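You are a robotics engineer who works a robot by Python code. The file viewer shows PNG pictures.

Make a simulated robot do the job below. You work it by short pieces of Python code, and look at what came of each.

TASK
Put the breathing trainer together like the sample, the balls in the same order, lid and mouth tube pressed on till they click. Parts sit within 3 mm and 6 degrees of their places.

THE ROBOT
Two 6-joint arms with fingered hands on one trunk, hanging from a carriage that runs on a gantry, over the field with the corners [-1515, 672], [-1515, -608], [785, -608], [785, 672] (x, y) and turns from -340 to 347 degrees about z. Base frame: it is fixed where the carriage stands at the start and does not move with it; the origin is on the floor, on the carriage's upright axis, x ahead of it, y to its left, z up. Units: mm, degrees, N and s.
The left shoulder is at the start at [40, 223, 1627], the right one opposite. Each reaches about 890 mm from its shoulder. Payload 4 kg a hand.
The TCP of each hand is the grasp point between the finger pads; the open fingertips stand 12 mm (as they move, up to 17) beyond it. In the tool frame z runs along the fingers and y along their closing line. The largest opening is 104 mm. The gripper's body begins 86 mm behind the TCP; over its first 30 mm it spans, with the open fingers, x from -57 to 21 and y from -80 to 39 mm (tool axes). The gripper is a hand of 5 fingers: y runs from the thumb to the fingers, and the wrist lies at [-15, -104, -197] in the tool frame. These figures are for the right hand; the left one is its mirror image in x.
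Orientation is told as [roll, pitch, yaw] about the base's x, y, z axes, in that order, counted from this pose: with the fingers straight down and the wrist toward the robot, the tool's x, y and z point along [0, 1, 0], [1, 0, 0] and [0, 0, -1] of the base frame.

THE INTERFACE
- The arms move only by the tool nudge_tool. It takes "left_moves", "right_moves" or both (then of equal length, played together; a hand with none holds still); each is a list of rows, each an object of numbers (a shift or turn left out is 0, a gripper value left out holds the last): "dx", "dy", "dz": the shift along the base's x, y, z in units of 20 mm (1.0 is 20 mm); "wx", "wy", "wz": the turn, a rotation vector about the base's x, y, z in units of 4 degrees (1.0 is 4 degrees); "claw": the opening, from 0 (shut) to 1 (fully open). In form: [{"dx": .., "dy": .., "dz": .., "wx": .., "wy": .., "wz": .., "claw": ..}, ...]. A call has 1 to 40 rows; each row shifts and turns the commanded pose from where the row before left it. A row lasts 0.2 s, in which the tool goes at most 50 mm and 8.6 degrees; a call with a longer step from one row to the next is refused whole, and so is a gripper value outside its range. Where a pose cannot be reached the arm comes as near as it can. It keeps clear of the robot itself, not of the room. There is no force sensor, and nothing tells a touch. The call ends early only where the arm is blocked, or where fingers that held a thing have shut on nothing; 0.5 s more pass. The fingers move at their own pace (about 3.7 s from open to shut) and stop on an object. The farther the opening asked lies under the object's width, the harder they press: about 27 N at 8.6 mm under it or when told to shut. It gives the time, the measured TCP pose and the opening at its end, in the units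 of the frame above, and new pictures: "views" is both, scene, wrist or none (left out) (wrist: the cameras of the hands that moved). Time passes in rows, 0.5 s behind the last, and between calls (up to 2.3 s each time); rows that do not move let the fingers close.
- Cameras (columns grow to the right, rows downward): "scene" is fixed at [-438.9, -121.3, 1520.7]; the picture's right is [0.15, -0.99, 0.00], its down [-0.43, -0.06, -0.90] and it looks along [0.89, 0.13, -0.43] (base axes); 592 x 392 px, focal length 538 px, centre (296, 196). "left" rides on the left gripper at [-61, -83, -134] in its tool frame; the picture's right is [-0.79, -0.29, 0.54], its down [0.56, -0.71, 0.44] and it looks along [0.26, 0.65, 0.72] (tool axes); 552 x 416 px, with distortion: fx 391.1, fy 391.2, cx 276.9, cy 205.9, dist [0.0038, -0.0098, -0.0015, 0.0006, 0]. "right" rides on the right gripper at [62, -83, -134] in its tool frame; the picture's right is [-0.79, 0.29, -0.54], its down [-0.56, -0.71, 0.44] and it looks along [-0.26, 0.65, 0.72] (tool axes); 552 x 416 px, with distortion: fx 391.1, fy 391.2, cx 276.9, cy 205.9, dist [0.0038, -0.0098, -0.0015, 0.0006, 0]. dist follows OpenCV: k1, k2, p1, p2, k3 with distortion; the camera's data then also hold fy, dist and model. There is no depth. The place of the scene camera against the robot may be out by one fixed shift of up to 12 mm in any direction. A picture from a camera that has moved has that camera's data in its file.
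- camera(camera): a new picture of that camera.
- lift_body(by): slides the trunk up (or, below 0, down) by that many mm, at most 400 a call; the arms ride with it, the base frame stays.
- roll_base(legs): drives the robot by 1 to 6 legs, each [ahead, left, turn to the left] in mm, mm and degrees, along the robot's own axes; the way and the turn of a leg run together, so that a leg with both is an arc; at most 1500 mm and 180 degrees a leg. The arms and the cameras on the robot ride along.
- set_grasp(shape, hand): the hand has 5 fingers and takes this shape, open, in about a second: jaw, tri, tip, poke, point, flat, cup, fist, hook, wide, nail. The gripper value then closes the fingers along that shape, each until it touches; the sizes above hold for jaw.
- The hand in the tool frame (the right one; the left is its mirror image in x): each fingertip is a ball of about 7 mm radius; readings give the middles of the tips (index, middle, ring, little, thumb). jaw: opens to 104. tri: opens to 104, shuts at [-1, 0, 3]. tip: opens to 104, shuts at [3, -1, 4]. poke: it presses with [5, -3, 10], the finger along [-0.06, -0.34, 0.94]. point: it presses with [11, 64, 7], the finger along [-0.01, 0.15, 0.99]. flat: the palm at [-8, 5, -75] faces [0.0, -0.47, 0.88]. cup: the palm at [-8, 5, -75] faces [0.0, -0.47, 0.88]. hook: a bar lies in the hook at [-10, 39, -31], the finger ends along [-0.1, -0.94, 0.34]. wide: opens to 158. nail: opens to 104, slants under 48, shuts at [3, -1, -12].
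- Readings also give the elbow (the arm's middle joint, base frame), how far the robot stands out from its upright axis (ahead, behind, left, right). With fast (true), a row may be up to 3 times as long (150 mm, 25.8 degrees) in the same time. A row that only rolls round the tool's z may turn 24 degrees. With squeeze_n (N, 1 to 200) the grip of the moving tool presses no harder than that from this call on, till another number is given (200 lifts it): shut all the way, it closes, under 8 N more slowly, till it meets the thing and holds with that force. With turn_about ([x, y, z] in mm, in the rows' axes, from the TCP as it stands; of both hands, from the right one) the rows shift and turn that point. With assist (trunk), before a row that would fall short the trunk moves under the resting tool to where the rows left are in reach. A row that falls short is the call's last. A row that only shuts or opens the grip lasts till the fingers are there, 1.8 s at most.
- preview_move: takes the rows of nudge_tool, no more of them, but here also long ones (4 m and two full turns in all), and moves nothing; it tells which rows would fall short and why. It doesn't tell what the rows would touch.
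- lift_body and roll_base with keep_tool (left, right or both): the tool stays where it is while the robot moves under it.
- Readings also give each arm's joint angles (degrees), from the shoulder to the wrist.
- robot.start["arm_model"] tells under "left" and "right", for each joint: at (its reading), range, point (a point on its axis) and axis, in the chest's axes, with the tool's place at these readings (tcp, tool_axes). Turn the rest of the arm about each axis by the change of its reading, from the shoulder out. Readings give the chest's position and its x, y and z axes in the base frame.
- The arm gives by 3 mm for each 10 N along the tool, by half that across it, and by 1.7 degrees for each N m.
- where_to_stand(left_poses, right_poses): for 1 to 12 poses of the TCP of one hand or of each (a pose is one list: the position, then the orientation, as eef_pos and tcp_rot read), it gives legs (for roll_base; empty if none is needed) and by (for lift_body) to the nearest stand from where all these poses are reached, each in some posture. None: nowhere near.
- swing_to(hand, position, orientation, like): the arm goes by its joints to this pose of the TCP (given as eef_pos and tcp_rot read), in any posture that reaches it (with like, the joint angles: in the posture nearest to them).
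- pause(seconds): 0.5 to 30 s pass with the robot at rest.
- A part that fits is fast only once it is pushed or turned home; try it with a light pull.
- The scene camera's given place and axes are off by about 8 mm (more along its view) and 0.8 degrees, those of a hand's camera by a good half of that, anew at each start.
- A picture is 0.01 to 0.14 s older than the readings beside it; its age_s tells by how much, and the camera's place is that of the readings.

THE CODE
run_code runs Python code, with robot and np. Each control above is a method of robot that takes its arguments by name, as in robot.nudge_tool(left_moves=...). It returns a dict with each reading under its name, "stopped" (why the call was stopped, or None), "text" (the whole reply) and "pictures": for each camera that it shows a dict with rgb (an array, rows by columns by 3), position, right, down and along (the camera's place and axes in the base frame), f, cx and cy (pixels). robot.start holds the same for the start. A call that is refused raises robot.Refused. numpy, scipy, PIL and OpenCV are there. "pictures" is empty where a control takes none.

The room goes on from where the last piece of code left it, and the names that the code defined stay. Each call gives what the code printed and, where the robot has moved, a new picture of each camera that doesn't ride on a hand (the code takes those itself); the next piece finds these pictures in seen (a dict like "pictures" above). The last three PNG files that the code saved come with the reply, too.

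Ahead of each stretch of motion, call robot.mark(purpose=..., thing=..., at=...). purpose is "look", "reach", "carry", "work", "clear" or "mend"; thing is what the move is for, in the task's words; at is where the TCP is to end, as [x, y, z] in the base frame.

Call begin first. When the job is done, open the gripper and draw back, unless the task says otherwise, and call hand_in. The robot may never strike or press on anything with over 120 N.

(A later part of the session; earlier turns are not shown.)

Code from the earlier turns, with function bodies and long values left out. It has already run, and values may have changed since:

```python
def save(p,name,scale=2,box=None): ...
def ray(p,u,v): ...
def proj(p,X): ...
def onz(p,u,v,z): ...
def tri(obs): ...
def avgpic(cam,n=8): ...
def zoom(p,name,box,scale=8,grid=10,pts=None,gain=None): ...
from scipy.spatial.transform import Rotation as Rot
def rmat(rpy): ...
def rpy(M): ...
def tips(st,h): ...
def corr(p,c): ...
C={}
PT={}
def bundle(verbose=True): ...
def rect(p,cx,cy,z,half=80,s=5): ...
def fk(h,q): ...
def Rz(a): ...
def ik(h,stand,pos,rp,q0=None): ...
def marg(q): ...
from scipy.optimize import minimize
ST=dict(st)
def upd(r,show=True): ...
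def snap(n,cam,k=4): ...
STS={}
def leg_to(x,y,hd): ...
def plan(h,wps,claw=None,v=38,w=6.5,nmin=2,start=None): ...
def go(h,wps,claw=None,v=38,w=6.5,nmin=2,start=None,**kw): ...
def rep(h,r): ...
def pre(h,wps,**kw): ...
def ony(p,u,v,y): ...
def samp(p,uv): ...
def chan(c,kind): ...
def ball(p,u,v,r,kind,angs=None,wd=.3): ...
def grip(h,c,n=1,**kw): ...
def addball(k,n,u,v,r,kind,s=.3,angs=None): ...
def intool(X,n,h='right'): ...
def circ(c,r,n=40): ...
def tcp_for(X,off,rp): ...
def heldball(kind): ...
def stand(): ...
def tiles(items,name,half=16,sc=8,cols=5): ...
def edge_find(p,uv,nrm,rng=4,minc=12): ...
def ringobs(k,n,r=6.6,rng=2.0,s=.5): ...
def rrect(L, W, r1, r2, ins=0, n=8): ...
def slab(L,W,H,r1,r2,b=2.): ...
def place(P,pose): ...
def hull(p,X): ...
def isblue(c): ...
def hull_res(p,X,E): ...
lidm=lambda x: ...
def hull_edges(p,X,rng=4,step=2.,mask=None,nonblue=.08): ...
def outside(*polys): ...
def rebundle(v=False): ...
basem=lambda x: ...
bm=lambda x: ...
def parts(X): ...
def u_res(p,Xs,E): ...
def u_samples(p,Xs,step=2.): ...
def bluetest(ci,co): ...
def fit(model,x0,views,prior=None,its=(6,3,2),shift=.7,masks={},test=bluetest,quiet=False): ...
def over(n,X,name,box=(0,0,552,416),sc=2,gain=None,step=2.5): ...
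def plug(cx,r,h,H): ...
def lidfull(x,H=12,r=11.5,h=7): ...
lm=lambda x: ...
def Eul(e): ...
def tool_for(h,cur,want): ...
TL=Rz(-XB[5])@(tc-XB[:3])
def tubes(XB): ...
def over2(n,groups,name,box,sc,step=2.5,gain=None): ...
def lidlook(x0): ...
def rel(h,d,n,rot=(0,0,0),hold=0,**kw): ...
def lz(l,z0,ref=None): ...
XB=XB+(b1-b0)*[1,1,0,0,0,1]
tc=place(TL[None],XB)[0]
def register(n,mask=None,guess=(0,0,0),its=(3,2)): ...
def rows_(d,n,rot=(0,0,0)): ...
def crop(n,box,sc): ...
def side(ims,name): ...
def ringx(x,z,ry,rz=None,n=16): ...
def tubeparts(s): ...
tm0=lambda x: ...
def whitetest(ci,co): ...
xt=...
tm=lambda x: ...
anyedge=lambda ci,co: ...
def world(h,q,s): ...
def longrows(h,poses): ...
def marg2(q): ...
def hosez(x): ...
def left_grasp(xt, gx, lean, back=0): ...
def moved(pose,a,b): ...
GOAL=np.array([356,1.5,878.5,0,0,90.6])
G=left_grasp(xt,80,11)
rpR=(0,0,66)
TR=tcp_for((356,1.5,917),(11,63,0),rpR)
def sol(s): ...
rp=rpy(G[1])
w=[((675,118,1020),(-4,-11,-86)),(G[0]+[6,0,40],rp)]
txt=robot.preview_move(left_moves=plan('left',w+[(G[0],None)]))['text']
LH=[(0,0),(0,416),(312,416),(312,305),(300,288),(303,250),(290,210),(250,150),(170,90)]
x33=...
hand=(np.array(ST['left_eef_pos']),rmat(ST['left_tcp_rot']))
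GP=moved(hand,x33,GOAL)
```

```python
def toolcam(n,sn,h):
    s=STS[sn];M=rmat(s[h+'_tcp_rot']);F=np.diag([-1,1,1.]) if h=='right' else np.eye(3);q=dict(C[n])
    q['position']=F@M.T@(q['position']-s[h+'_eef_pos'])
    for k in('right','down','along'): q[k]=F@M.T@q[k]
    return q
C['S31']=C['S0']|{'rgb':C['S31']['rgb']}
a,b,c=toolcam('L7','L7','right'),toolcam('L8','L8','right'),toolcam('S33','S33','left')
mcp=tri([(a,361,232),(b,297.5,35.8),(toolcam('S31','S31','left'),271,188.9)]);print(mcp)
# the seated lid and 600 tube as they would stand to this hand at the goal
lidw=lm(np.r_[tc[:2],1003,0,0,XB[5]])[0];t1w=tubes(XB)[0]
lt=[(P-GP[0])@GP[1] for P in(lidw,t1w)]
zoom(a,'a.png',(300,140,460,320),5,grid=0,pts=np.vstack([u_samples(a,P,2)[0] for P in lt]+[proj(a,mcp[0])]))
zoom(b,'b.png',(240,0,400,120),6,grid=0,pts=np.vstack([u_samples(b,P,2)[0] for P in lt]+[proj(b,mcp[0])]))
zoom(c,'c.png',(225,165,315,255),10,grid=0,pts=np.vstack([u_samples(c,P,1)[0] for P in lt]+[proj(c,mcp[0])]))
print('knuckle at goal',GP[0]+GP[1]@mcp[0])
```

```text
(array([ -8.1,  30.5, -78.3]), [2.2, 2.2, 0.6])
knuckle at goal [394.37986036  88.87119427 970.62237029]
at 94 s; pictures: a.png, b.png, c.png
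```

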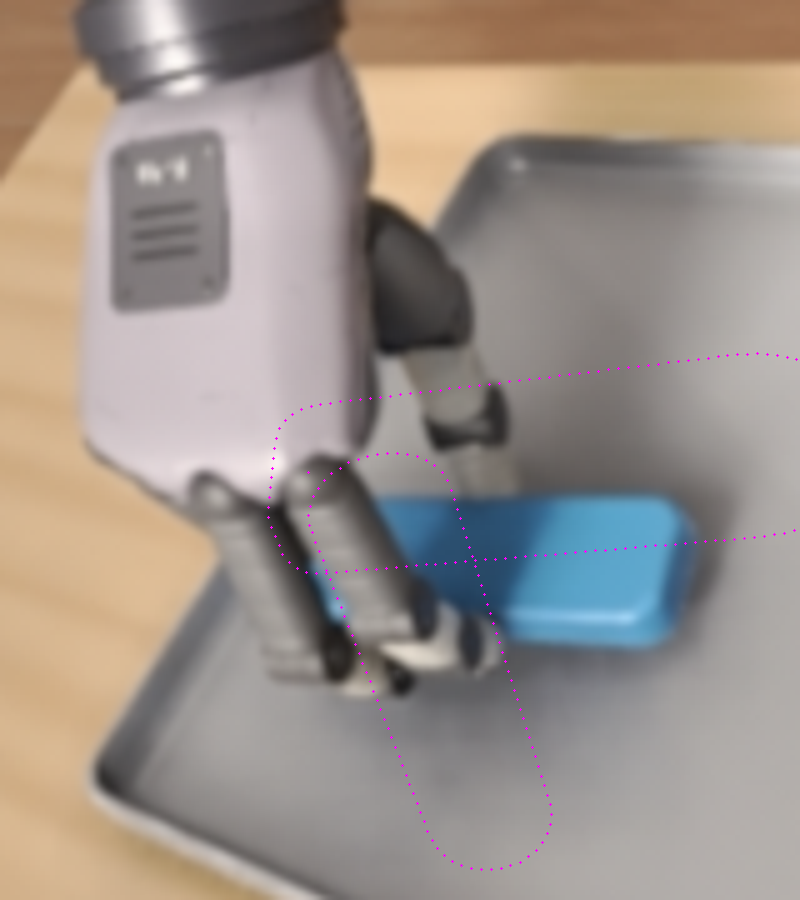

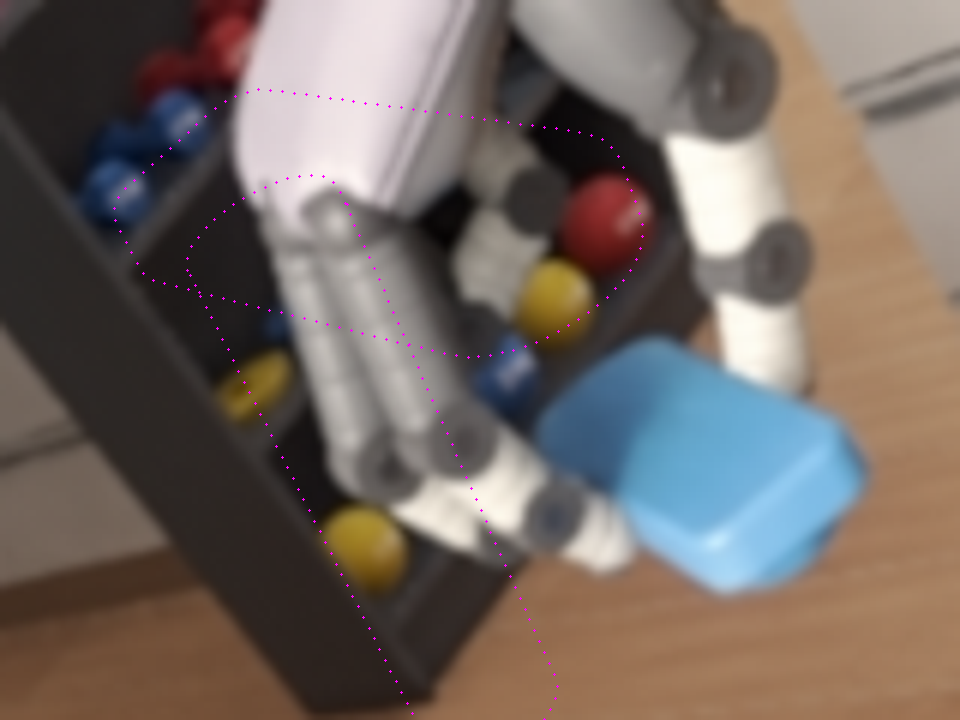

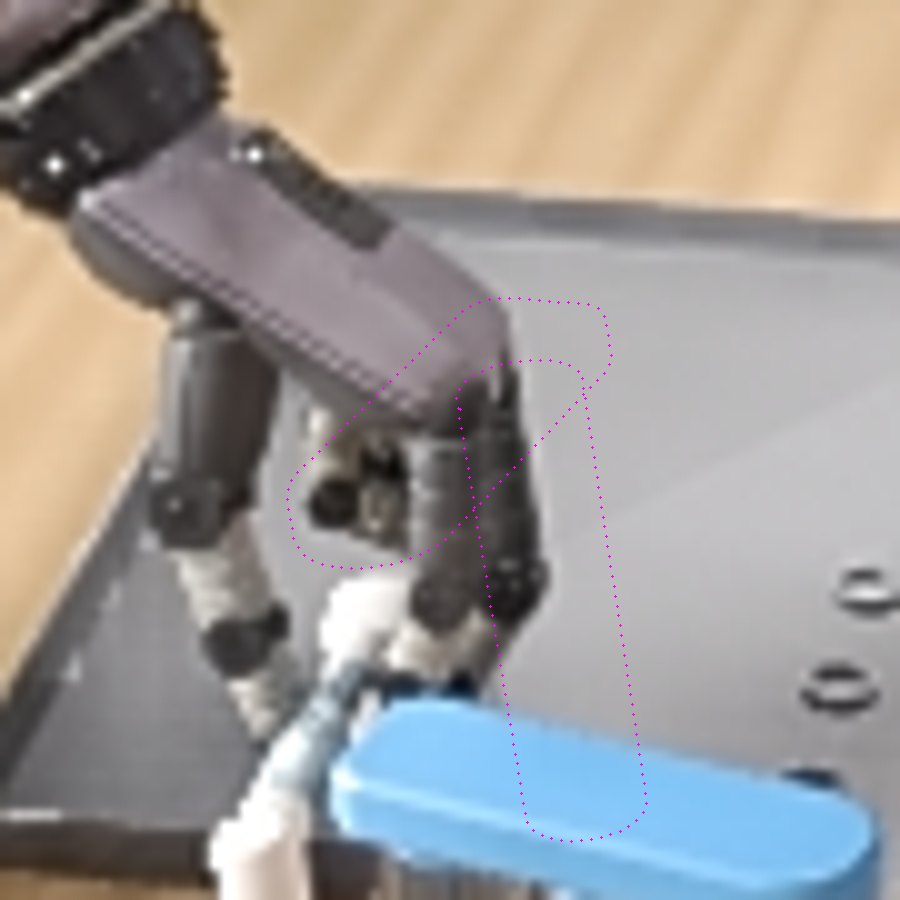

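```python
robot.mark(purpose='carry',thing='mouth tube',at=list(map(float,GP[0])))
w=[((643,132,925),(-11.4,0,-88)),((745,130,1060),(-12,5,-8))]
txt=robot.preview_move(left_moves=plan('left',w+[(GP[0]+[487,26,60],rpy(GP[1])),(GP[0]+[487,26,-5],None)]))['text'];print(txt)
if txt.startswith('every'):
    go('left',w)
    print(ST['left_fingertips'])
    snap('L34','left',6)
    hand34=(np.array(ST['left_eef_pos']),rmat(ST['left_tcp_rot']))
    def carry(x,h0,h1):
        D=h1[1]@h0[1].T;return np.r_[h1[0]+D@(x[:3]-h0[0]),Rot.from_matrix(D@Eul(x[3:6])).as_euler('xyz',degrees=True)]
    x34=carry(x33,hand,hand34);print(x34)
    over('L34',tm(x34),'a.png',(180,100,552,416),3)
```

```text
left hand would fall short: row 16, 17, 18 (row 16: the arm would meet the robot's body; short by 3.0 mm and 1.0 degrees; another posture of the arm reaches the last pose; with assist the robot looks for a place from which the rows are in reach)
left fingertips at the last pose, as now bent (base frame): [[853.0, 100.0, 889.0], [853.0, 115.0, 885.0], [843.0, 145.0, 948.0], [840.0, 162.0, 950.0], [830.0, 106.0, 891.0]]
at 94 s; pictures: scene
```

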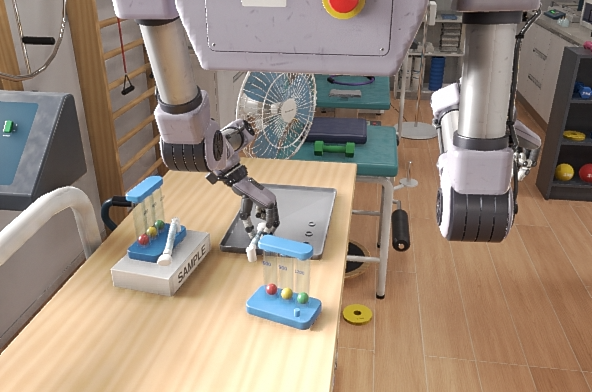

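```python
def sol(s): return [ik('left',s,GP[0]+[0,0,20],rpy(GP[1])),ik('left',s,GP[0]+[0,0,-3],rpy(GP[1])),ik('right',s,TR+[0,0,20],rpR),ik('right',s,TR+[0,0,-15],rpR)]
s0=np.array([-215,-70,0.])
r=minimize(lambda s:-min(marg2(q)-e for q,e,_ in sol(np.r_[s,1521])),s0,method='Nelder-Mead',options=dict(maxfev=90,initial_simplex=[s0]+[s0+d for d in np.diag([20,30,5])]))
print(r.x,r.fun);[print(s) for s in sol(np.r_[r.x,1521])]
SP=np.r_[r.x,1521]
def here(p,M,s):
    c=stand();Z=Rz(c[2]-s[2]);return Z@(np.array(p)-[s[0],s[1],s[3]])+[c[0],c[1],c[3]],Z@M
print(robot.preview_move(right_moves=longrows('right',[here(TR+[-60,-80,60],rmat((0,0,30)),SP),here(TR+[0,0,25],rmat(rpR),SP),here(TR-[0,0,15],rmat(rpR),SP)]))['text'].split('\n')[0])
a=here(GP[0]+[-10,0,25],GP[1],SP);b=here(GP[0]-[0,0,4],GP[1],SP)
w=[((643,134,925),(-11.4,0,-88)),((745,195,1060),(-12,5,-8))]
txt=robot.preview_move(left_moves=plan('left',w+[(a[0],rpy(a[1])),(b[0],None)]))['text'];print(txt)
def carry(x,h0,h1):
    D=h1[1]@h0[1].T;return np.r_[h1[0]+D@(x[:3]-h0[0]),Rot.from_matrix(D@Eul(x[3:6])).as_euler('xyz',degrees=True)]
def lh(): return (np.array(ST['left_eef_pos']),rmat(ST['left_tcp_rot']))
if txt.startswith('every'):
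    go('left',w)
    print(ST['left_fingertips'])
    snap('L34','left',6)
    x34=carry(x33,hand,lh());print(x34)
    over('L34',tm(x34),'a.png',(180,100,552,416),3)
```

```text
[-235.          -50.            3.33333333] -2.291666666666666
(array([ 29., -12.,  -0.,  44.,  -1., -44.,   4.]), 0.0, array([ -15.,  112., 1241.]))
(array([ 32., -12.,   0.,  34.,   0., -37.,   4.]), 0.0, array([   1.,  117., 1253.]))
(array([ 32., -13.,  -0.,  47.,  23., -60., -66.]), 0.0, array([  16., -180., 1253.]))
(array([ 39., -12.,   0.,  29.,  28., -50., -72.]), 0.0, array([  48., -185., 1277.]))
right hand would fall short: row 1, 2, 3 (row 1: the arm would meet the robot's body; short by 151.0 mm and 40.0 degrees; another posture of the arm reaches the last pose; with assist the robot looks for a place from which the rows are in reach)
left hand would fall short: row 20, 21, 22 (row 20: the arm would meet the robot's body; short by 8.0 mm and 0.0 degrees; another posture of the arm reaches the last pose; with assist the robot looks for a place from which the rows are in reach)
left fingertips at the last pose, as now bent (base frame): [[863.0, 59.0, 889.0], [864.0, 74.0, 886.0], [856.0, 105.0, 949.0], [855.0, 121.0, 951.0], [841.0, 67.0, 892.0]]
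at 94 s; pictures: scene
```

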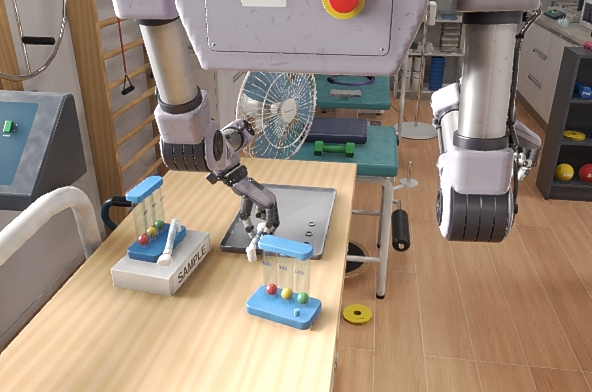

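```python
LIM=[]
for pit in (15,28,33,38,43,50):
    lo,hi=-9,-23.5
    for i in range(5):
        m=(lo+hi)/2;ps=[world('right',[pit,0,0,45,0,-55,0],stand()),world('right',[pit,m,0,45,0,-55,0],stand())]
        if robot.preview_move(right_moves=longrows('right',ps))['text'].startswith('every'): lo=m
        else: hi=m
    LIM.append((pit,lo))
print(LIM);LIM=np.array(LIM)
def marg2(q): return min(q[1]-np.interp(q[0],LIM[:,0],LIM[:,1]),(q[3]-20)/3,(144-q[3])/2,(abs(q[5])-12)/3,(115-abs(q[5]))/2)
s0=np.array([-290,-70,2.,1450])
r=minimize(lambda s:-min(marg2(q)-e for q,e,_ in sol(s))+max(0,-300-s[0])*.2,s0,method='Nelder-Mead',options=dict(maxfev=140,initial_simplex=[s0]+[s0+d for d in np.diag([20,30,4,20])]))
print(r.x,r.fun);[print(s) for s in sol(r.x)]
```

```text
[(15, -11.265625), (28, -15.34375), (33, -17.15625), (38, -18.515625), (43, -20.328125), (50, -22.59375)]
[-281.5625   -66.71875    5.1875  1444.375  ] -5.243749999999999
(array([ 37., -13.,  -0.,  46.,   0., -53.,   4.]), 0.0, array([ -30.,  103., 1195.]))
(array([ 39., -12.,   0.,  38.,   1., -47.,   3.]), 0.0, array([ -21.,  107., 1202.]))
(array([ 38., -13.,  -0.,  51.,  21., -68., -59.]), 0.0, array([   1., -187., 1199.]))
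(array([ 41., -12.,  -0.,  39.,  23., -60., -63.]), 0.0, array([  14., -191., 1210.]))
at 94 s; pictures: scene
```

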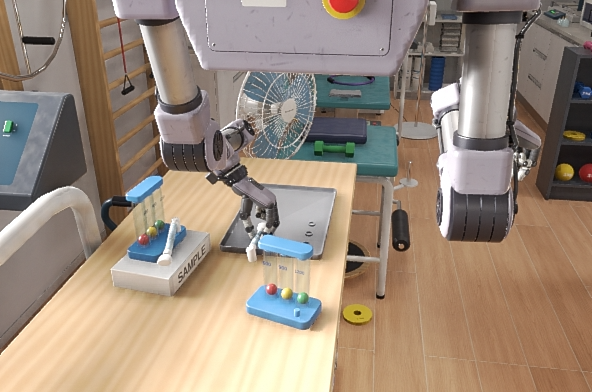

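```python
SP=np.array([-281,-67,5,1444.])
print(robot.preview_move(right_moves=longrows('right',[here(TR+[-60,-180,90],rmat((0,0,20)),SP),here(TR+[0,-30,45],rmat(rpR),SP),here(TR+[0,0,25],rmat(rpR),SP),here(TR-[0,0,15],rmat(rpR),SP)]))['text'].split('\n')[0])
a=here(GP[0]+[-25,0,30],GP[1],SP);b=here(GP[0]-[0,0,4],GP[1],SP)
w=[((643,134,925),(-11.4,0,-88)),((770,175,1060),(-12,5,-8))]
txt=robot.preview_move(left_moves=plan('left',w+[(a[0],rpy(a[1])),(b[0],None)]))['text'];print(txt)
if txt.startswith('every'):
    go('left',w)
    print(ST['left_fingertips'])
    snap('L34','left',6);snap('S34','scene',6)
    x34=carry(x33,hand,lh());print(x34)
    over('L34',tm(x34),'a.png',(180,100,552,416),3)
```

```text
every row is in reach
every row is in reach
left fingertips at the last pose, as now bent (base frame): [[913.0, 53.0, 966.0], [914.0, 69.0, 963.0], [907.0, 99.0, 1026.0], [906.0, 116.0, 1028.0], [891.0, 62.0, 969.0]]
Traceback (most recent call last):
  File "code72", line 7, in <module>
    go('left',w)
    ~~^^^^^^^^^^
  File "code15", line 24, in go
    r=upd(robot.nudge_tool(**{h+'_moves':rows},**kw),False);rep(h,r);return r
          ~~~~~~~~~~~~~~~~^^^^^^^^^^^^^^^^^^^^^^^^^^
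Refused: row 15 steps farther than a row can; nothing moved
at 94 s; pictures: scene
```

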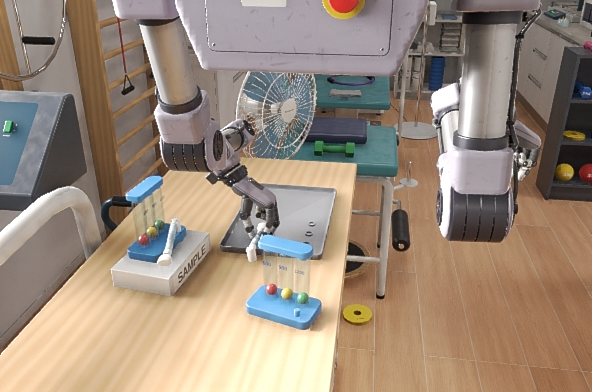

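```python
w=[((644,134,925),(-11.4,0,-85)),((705,157,1010),(-12,3,-46)),((770,175,1060),(-12,5,-8))]
go('left',w,w=6)
print(ST['left_fingertips'])
snap('L34','left',6);snap('S34','scene',6)
x34=carry(x33,hand,lh());print(x34)
over('L34',tm(x34),'a.png',(180,100,552,416),3)
```

```text
t 97.9 stop None left [770.2, 174.5, 1061.0] [-11.8, 4.7, -7.8] w 8.2 [10.0, -2.5, 0.0, 101.5, 11.1, -80.3, -2.1] chest [255.8, -26.5, 1520.8]
[[-6.0, 10.6, 4.1], [9.9, 10.7, 2.5], [26.4, -5.0, -66.5], [43.4, -7.1, -70.5], [1.0, -12.8, 2.8]]
[ 763.39698857   95.46090844 1042.24245133   -2.48869791   -0.36705823   83.8024549 ]
at 98 s; pictures: scene, a.png
```

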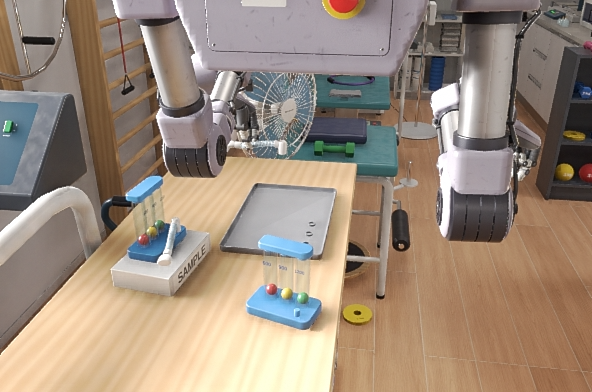

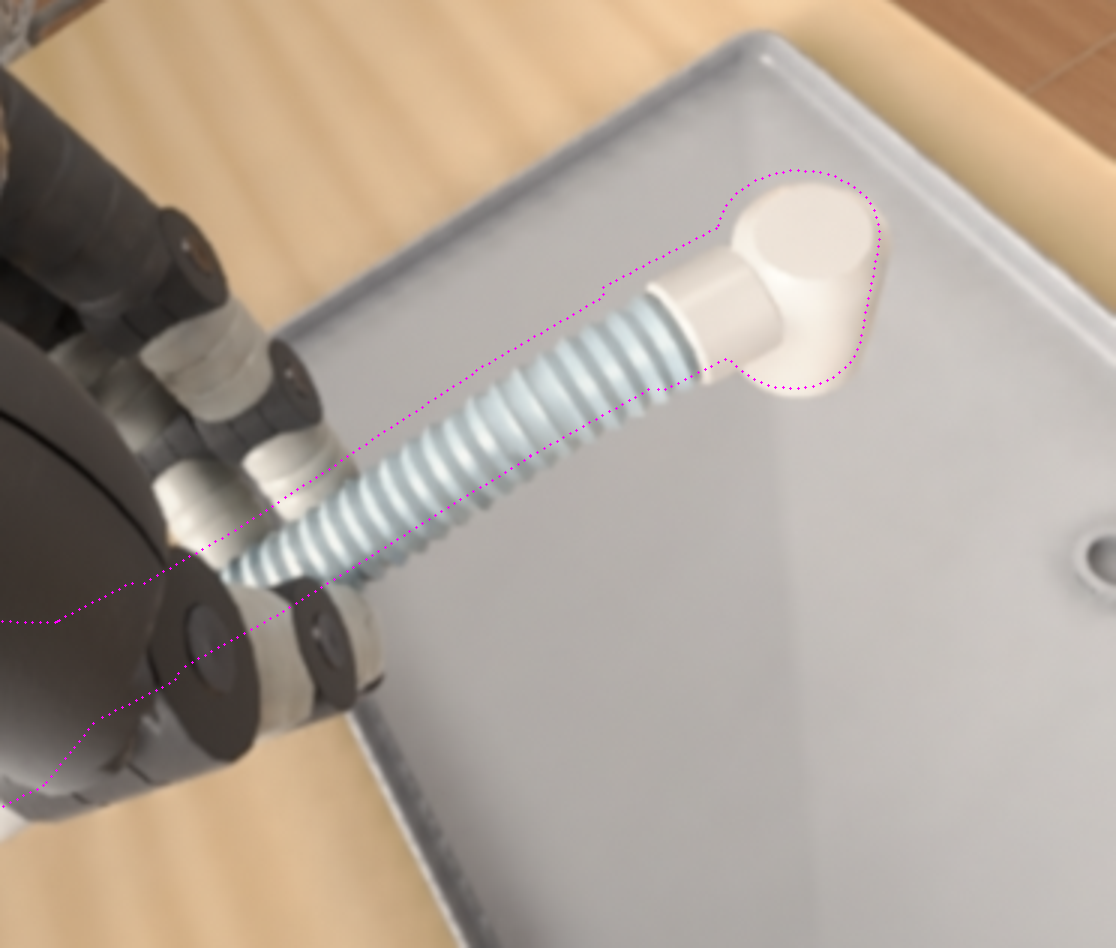

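```python
C['S34']=C['S0']|{'rgb':C['S34']['rgb']}
edge18=lambda a,b:np.linalg.norm(a-b,axis=1)>18
x34,E=fit(tm,x34,['L34'],prior=[3,3,3,5,3,3],its=(8,4,2),test=edge18,masks={'L34':outside(LH)},shift=.01)
over('L34',tm(x34),'a.png',(230,130,520,330),4);over('S34',tm(x34),'b.png',(215,120,300,170),12,step=1.5)
h34=lh();GP=moved(h34,x34,GOAL);print(GP[0],rpy(GP[1]))
upd(robot.roll_base(legs=[leg_to(*SP[:3])]))
print(ST['left_elbow'],ST['right_elbow'])
```

```text
x [ 765.91   93.47 1032.24   -2.21   -6.55   87.85] 
  sd [0.25 0.2  0.54 0.42 0.54 0.27] shift [-0.  0.] {'L34': (188, 0.56)}
[357.11609782  85.40132918 897.75039381] [-18.57753934   6.22453091  -5.57391059]
t 101.3 stopped None chest [-275.8, -68.9, 1520.8] [-281.5, -65.0, 5.0]
left [216.2, 180.5, 1059.6] [-11.7, 4.8, -2.4] 7.6 [10.0, -2.5, 0.0, 101.5, 11.1, -80.3, -2.2]
right [116.0, -395.3, 1075.2] [-0.2, 0.0, -49.1] 52.1 [-12.8, 2.4, 0.0, 120.3, -27.5, -85.2, 52.0]
[-165.2, 151.2, 1189.9] [-262.1, -304.1, 1178.2]
at 101 s; pictures: scene, a.png, b.png
```

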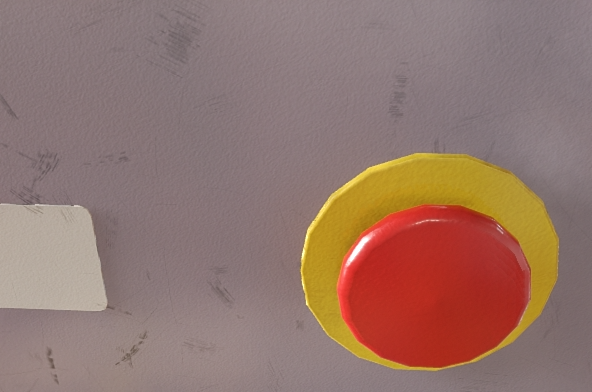

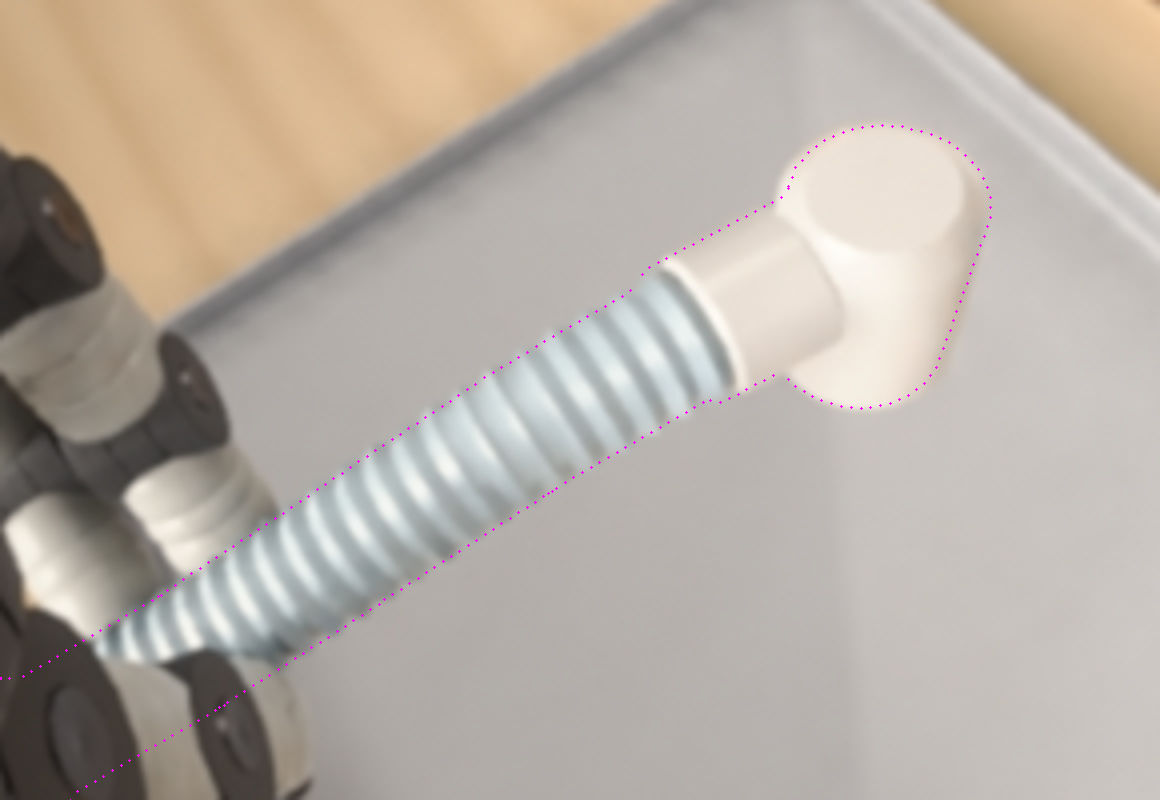

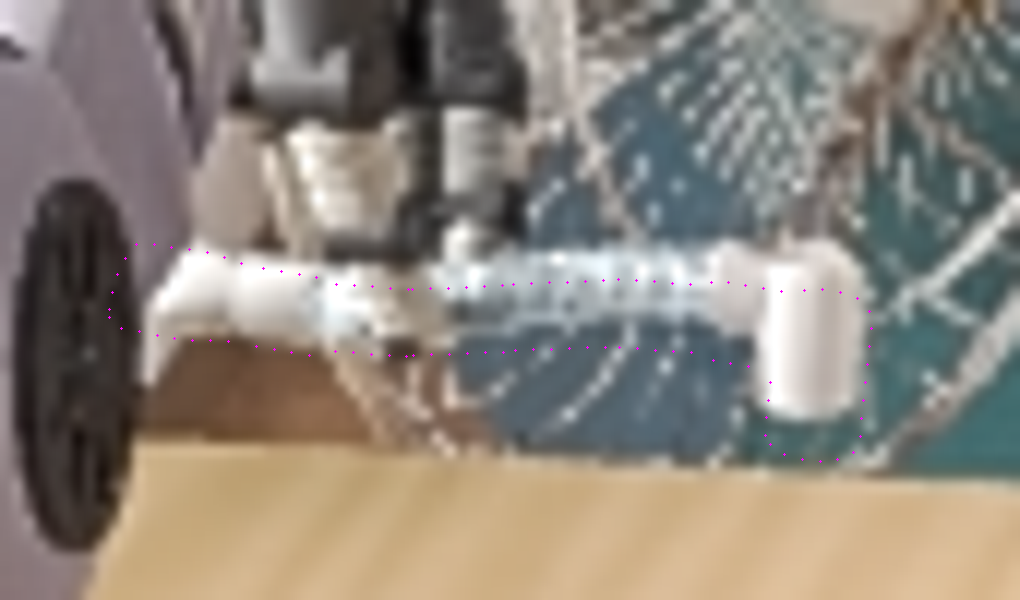

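```python
x34,E=fit(tm,carry(x33,hand,h34)-[0,0,1.5,0,0,0],['L34','S34'],prior=[2,2,2,3,1.5,1.5],its=(5,3,2),test=lambda a,b:(np.linalg.norm(a-b,axis=1)>18)&(a.mean(1)>b.mean(1)),masks={'L34':outside(LH),'S34':lambda E:(E[:,0]>253)|((E[:,0]>231)&(E[:,0]<240))},shift=.6)
GP=moved(h34,x34,GOAL);print(GP[0],rpy(GP[1]))
over('L34',tm(x34),'a.png',(230,130,520,330),3);over('S34',tm(x34),'b.png',(215,120,300,170),10,step=1.5)
upd(robot.lift_body(by=-77))
robot.mark(purpose='reach',thing='mouth tube',at=list(map(float,TR)))
upd(robot.set_grasp(shape='point',hand='right'));print(ST['right_fingertips'])
snap('L35','left',6);save(C['L35'],'l.png')
```

```text
x [ 763.08   95.44 1041.37   -6.8    -1.52   83.97] 
  sd [0.42 0.44 0.87 0.64 0.3  0.23] shift [-0.2  0.4  1.2 -0.6] {'L34': (110, 0.64), 'S34': (102, 0.3)}
[356.01745596  81.3660677  896.03757547] [-13.55663664  11.44729387  -1.32664133]
t 102.8 stopped None chest [-278.4, -67.5, 1444.5] [-281.9, -65.0, 5.0]
left [216.5, 182.0, 982.9] [-11.7, 4.7, -2.4] 7.7 [10.0, -2.5, 0.0, 101.5, 11.1, -80.3, -2.2]
right [115.9, -396.9, 998.0] [-0.2, -0.1, -49.1] 52.1 [-12.7, 2.4, 0.0, 120.3, -27.5, -85.3, 51.9]
t 104.4 stopped None chest [-278.5, -67.5, 1444.5] [-281.9, -65.0, 5.0]
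left [216.4, 181.9, 982.4] [-11.7, 4.8, -2.4] 8.3 [10.0, -2.5, 0.0, 101.4, 11.2, -80.3, -2.2]
right [114.1, -396.1, 998.5] [-0.2, 0.0, -49.1] 0.0 [-12.8, 2.3, 0.0, 120.2, -27.5, -85.2, 52.0]
[[12.0, 66.7, -1.6], [-10.1, -7.2, -52.3], [-25.6, -10.4, -60.0], [-42.2, -12.2, -60.9], [19.4, 32.6, -27.1]]
at 104 s; pictures: scene, a.png, b.png, l.png
```

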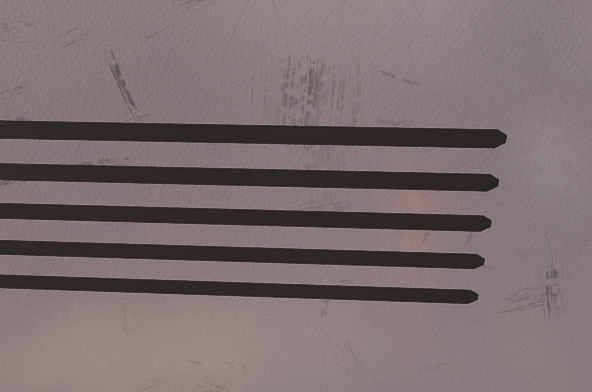

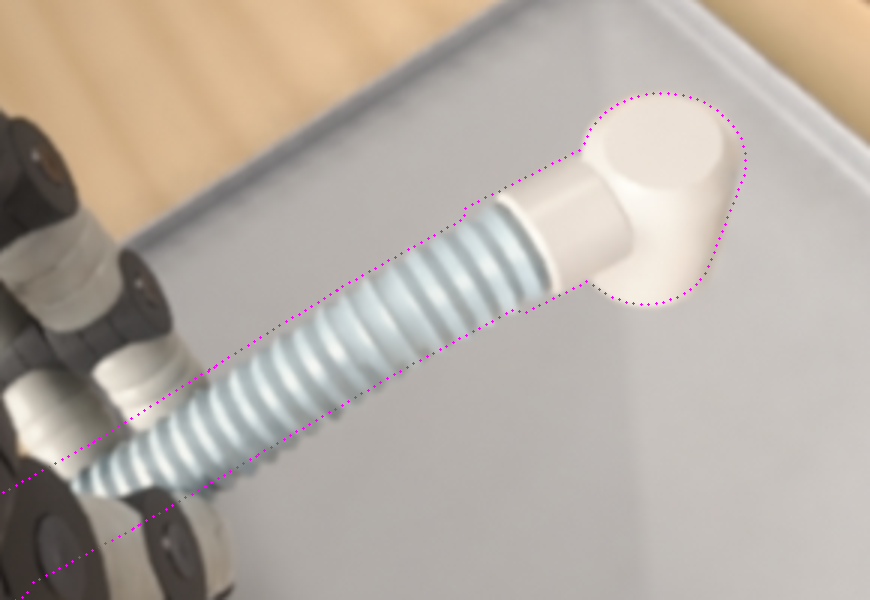

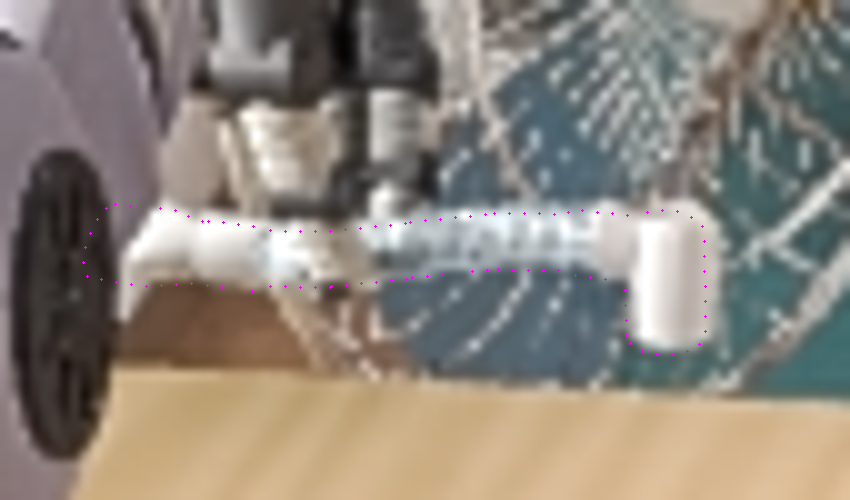

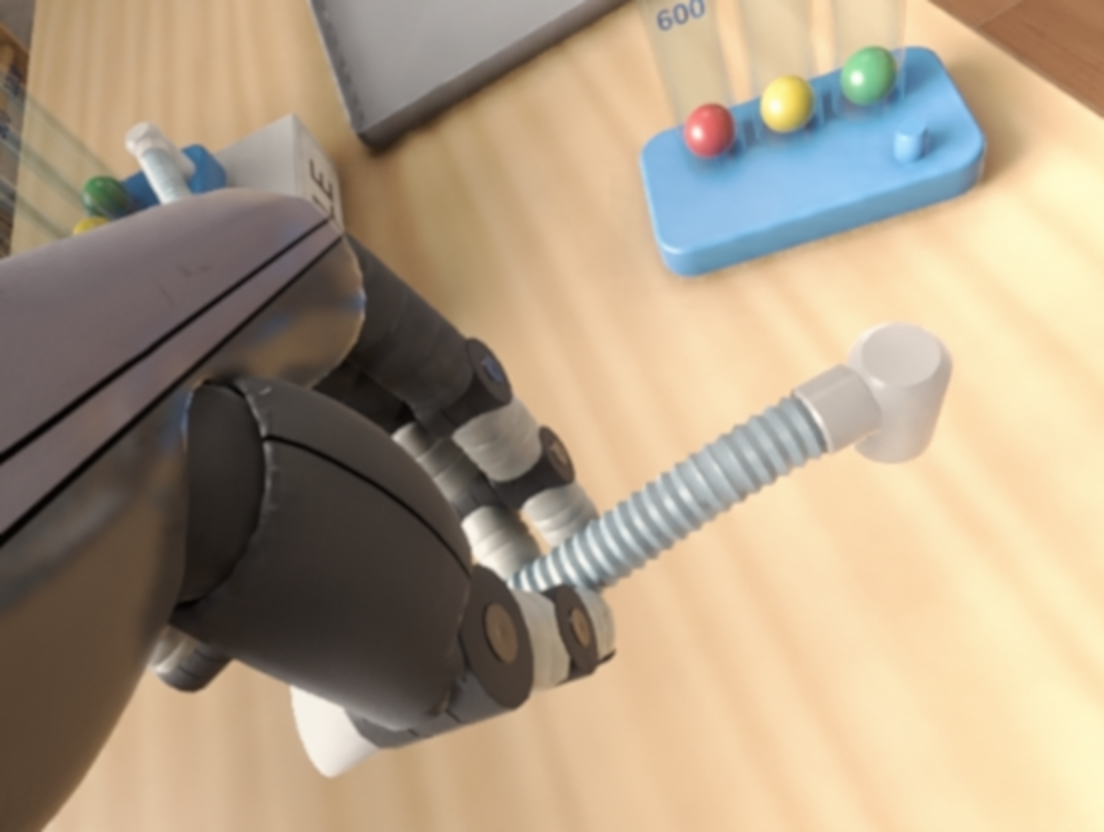

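```python
rpL=rpy(GP[1])+[0,-2,2];PL=GP[0]+[-38,0,24]
rpR=(0,0,66);PR=tcp_for((347,-40,955),(12,66.7,-1.6),rpR)
wl=[(PL,rpL)];wr=[(PR+[-55,-130,25],(0,0,20)),(PR,rpR)]
rr=plan('right',wr);rl=plan('left',wl,nmin=len(rr));print(len(rr),len(rl))
txt=robot.preview_move(left_moves=rl,right_moves=rr)['text'];print(txt)
if txt.startswith('every'):
    robot.mark(purpose='carry',thing='mouth tube',at=list(map(float,GP[0])))
    upd(robot.nudge_tool(left_moves=rl,right_moves=rr));print(ST['right_fingertips'])
    snap('L36','left',8);snap('R36','right',8);save(C['L36'],'l.png');save(C['R36'],'r.png')
```

```text
22 22
every row is in reach
left fingertips at the last pose, as now bent (base frame): [[330.0, 74.0, 917.0], [329.0, 90.0, 914.0], [323.0, 123.0, 979.0], [321.0, 139.0, 980.0], [306.0, 80.0, 921.0]]
right fingertips at the last pose, as now bent (base frame): [[348.0, -40.0, 954.0], [338.0, -117.0, 1004.0], [351.0, -126.0, 1012.0], [364.0, -134.0, 1013.0], [327.0, -69.0, 979.0]]
t 110.0 stopped None chest [-278.4, -67.6, 1444.5] [-281.9, -65.0, 5.0]
left [319.8, 80.1, 920.9] [-13.5, 9.4, 0.5] 8.4 [28.7, -13.7, 0.0, 60.8, -0.8, -61.9, 4.7]
right [330.6, -106.2, 951.6] [-0.1, 0.0, 66.0] 96.0 [32.4, -9.7, 0.0, 64.3, 22.9, -76.6, -58.6]
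[[10.7, 62.8, 0.0], [-9.3, -7.5, -57.8], [-25.8, -9.7, -63.0], [-42.1, -10.8, -66.7], [17.4, 30.0, -26.7]]
at 110 s; pictures: scene, l.png, r.png
```

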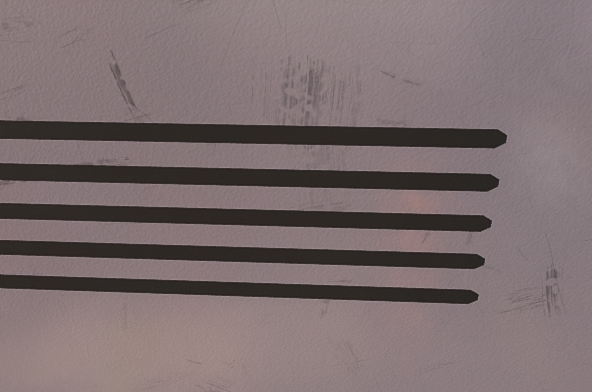

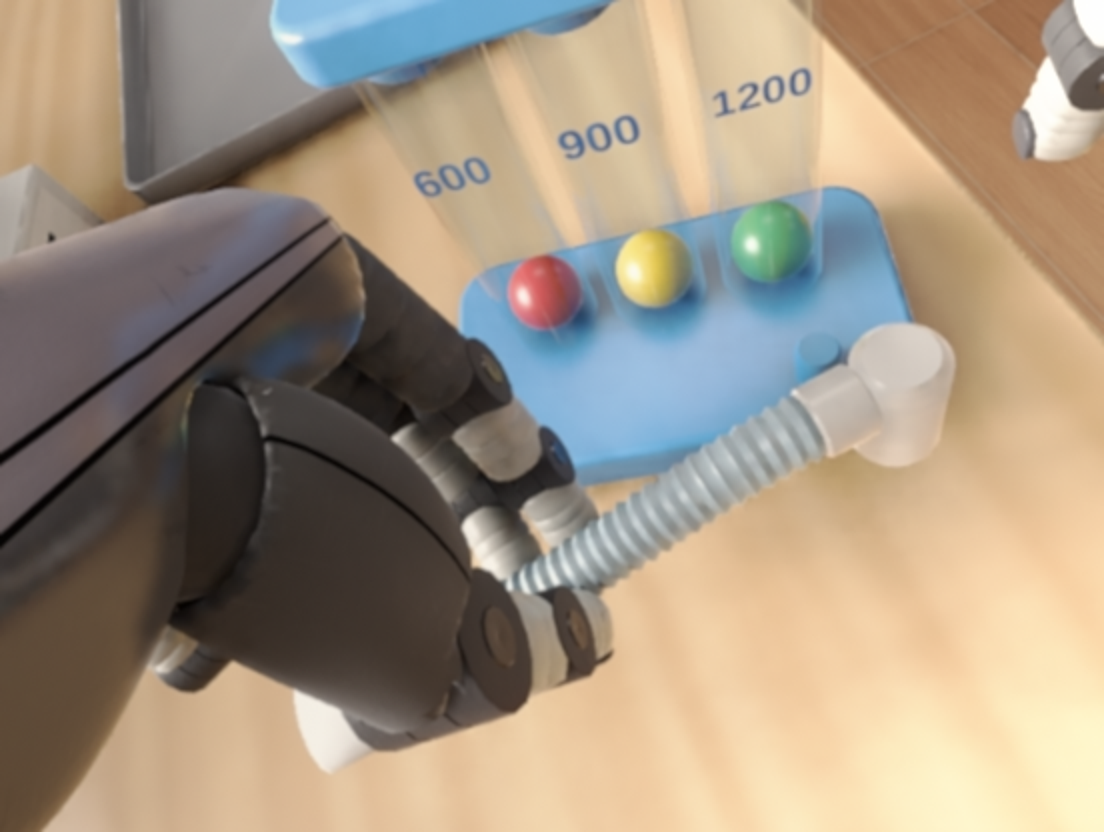

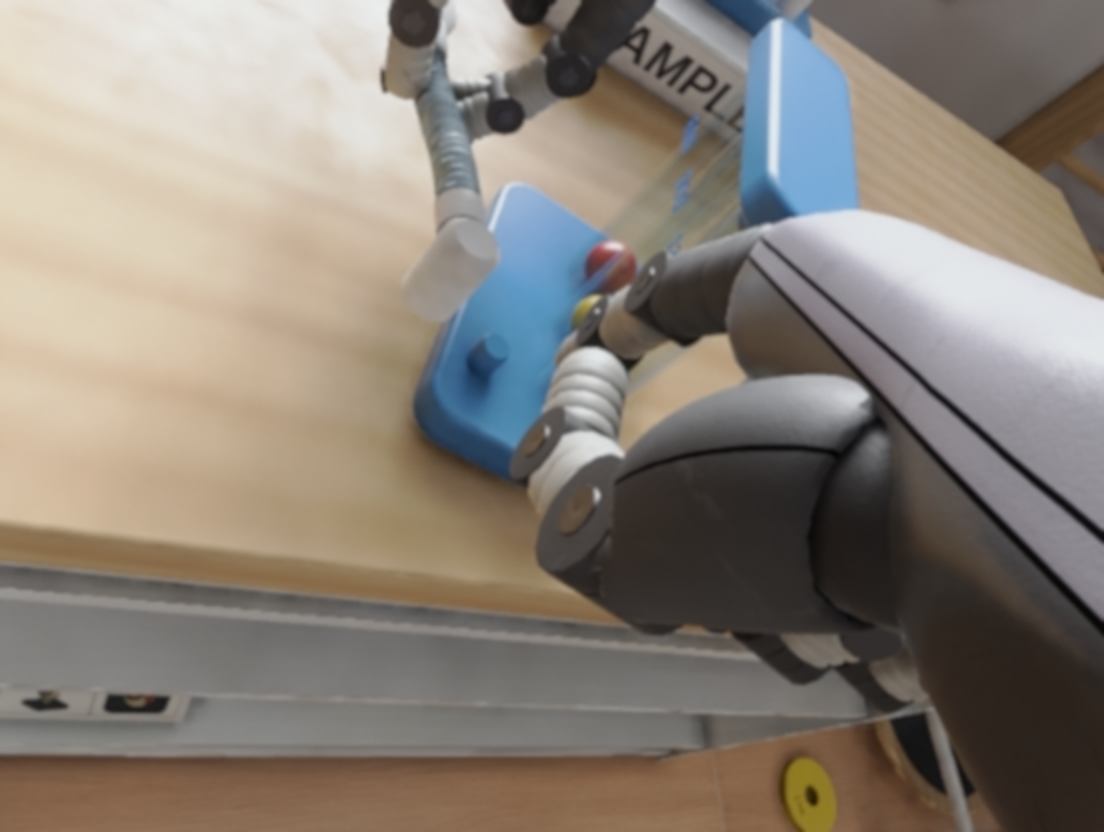

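```python
C['S30']=C['S0']|{'rgb':C['S30']['rgb']}
XB0=np.array([392.36,30.89,877.14,0,0,-107.78]);PLoc=Rz(-XB0[5])@(PT['porttop']-XB0[:3]);print(PLoc)
XB,E=fit(bm,XB,['S30','L29','L35'],prior=[3,3,.01,.01,.01,2],shift=.5,its=(4,2))
PORT=place(PLoc[None],XB)[0];print(PORT)
tiles([(n,PORT,'port') for n in('L35','L36','R36')],'a.png',half=24,sc=9,cols=3)
```

```text
[ 39.46411758 -24.90682286  12.9863563 ]
x [ 390.29   31.18  877.14    0.01   -0.   -106.49] 
  sd [0.43 0.69 0.01 0.01 0.01 0.11] shift [ 0.4 -0.4 -0.4  0.3 -0.8 -2.3] {'S30': (133, 0.1), 'L29': (90, 0.1), 'L35': (160, 0.1)}
[355.20484979   0.40609547 890.12224615]
at 110 s; pictures: a.png
```

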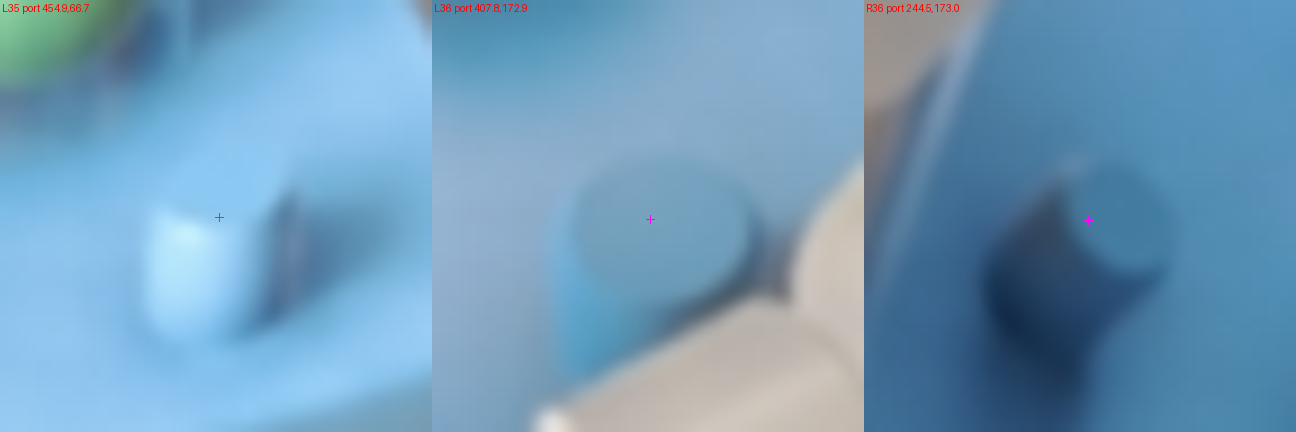

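```python
def pin(n,X,u,v):
    o,d=ray(C[n],u,v);e=(X-o)-d*((X-o)@d);C[n]=C[n]|{'position':o+e};print('pin',n,e.round(2))
pin('L36',PORT,409,174);pin('R36',PORT,248,172.6)
RREF=C['R36']
x36=carry(x34,h34,lh());print(x36)
x36,E=fit(tm,x36,['L36','R36'],prior=[4,4,4,6,3,3],its=(7,4,2),test=lambda a,b:np.linalg.norm(a-b,axis=1)>14,masks={'L36':lambda E:outside(LH)(E)|((E[:,0]<185)&(E[:,1]>352)),'R36':lambda E:E[:,1]>70},shift=.1)
over('L36',tm(x36),'a.png',(130,130,520,400),3);over('R36',tm(x36),'b.png',(170,0,320,200),6)
GOAL=np.r_[PORT[:2],878.3,0,0,XB[5]+198.1]
GP=moved(lh(),x36,GOAL);print(GP[0],rpy(GP[1]))
tc=place(TL[None],XB)[0];corner=place(np.array([[-53+8.7,-18+8.7,0]]),np.r_[tc,0,0,XB[5]])[0]
def clear(P): 
    k=P[0]+P[1]@mcp[0];return k.round(1),round(np.linalg.norm((k-corner)[:2])-8.7-6,1)
print(clear(GP))
```

```text
pin L36 [0.71 0.27 0.29]
pin R36 [-2.08 -0.2  -1.37]
[322.94061644   0.29597474 903.36119421  -2.04801035   0.01297045  92.41616087]
x [322.28   0.44 903.66   1.93   0.24  93.2 ] 
  sd [0.09 0.06 0.14 0.22 0.1  0.05] shift [ 0.1  0.1  0.2 -0. ] {'L36': (246, 0.31), 'R36': (102, 0.48)}
[354.34136798  80.01769197 895.92643775] [-13.17060036   7.48600371  -1.0334715 ]
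(array([394.9,  89.2, 969.4]), np.float64(6.2))
at 110 s; pictures: a.png, b.png
```

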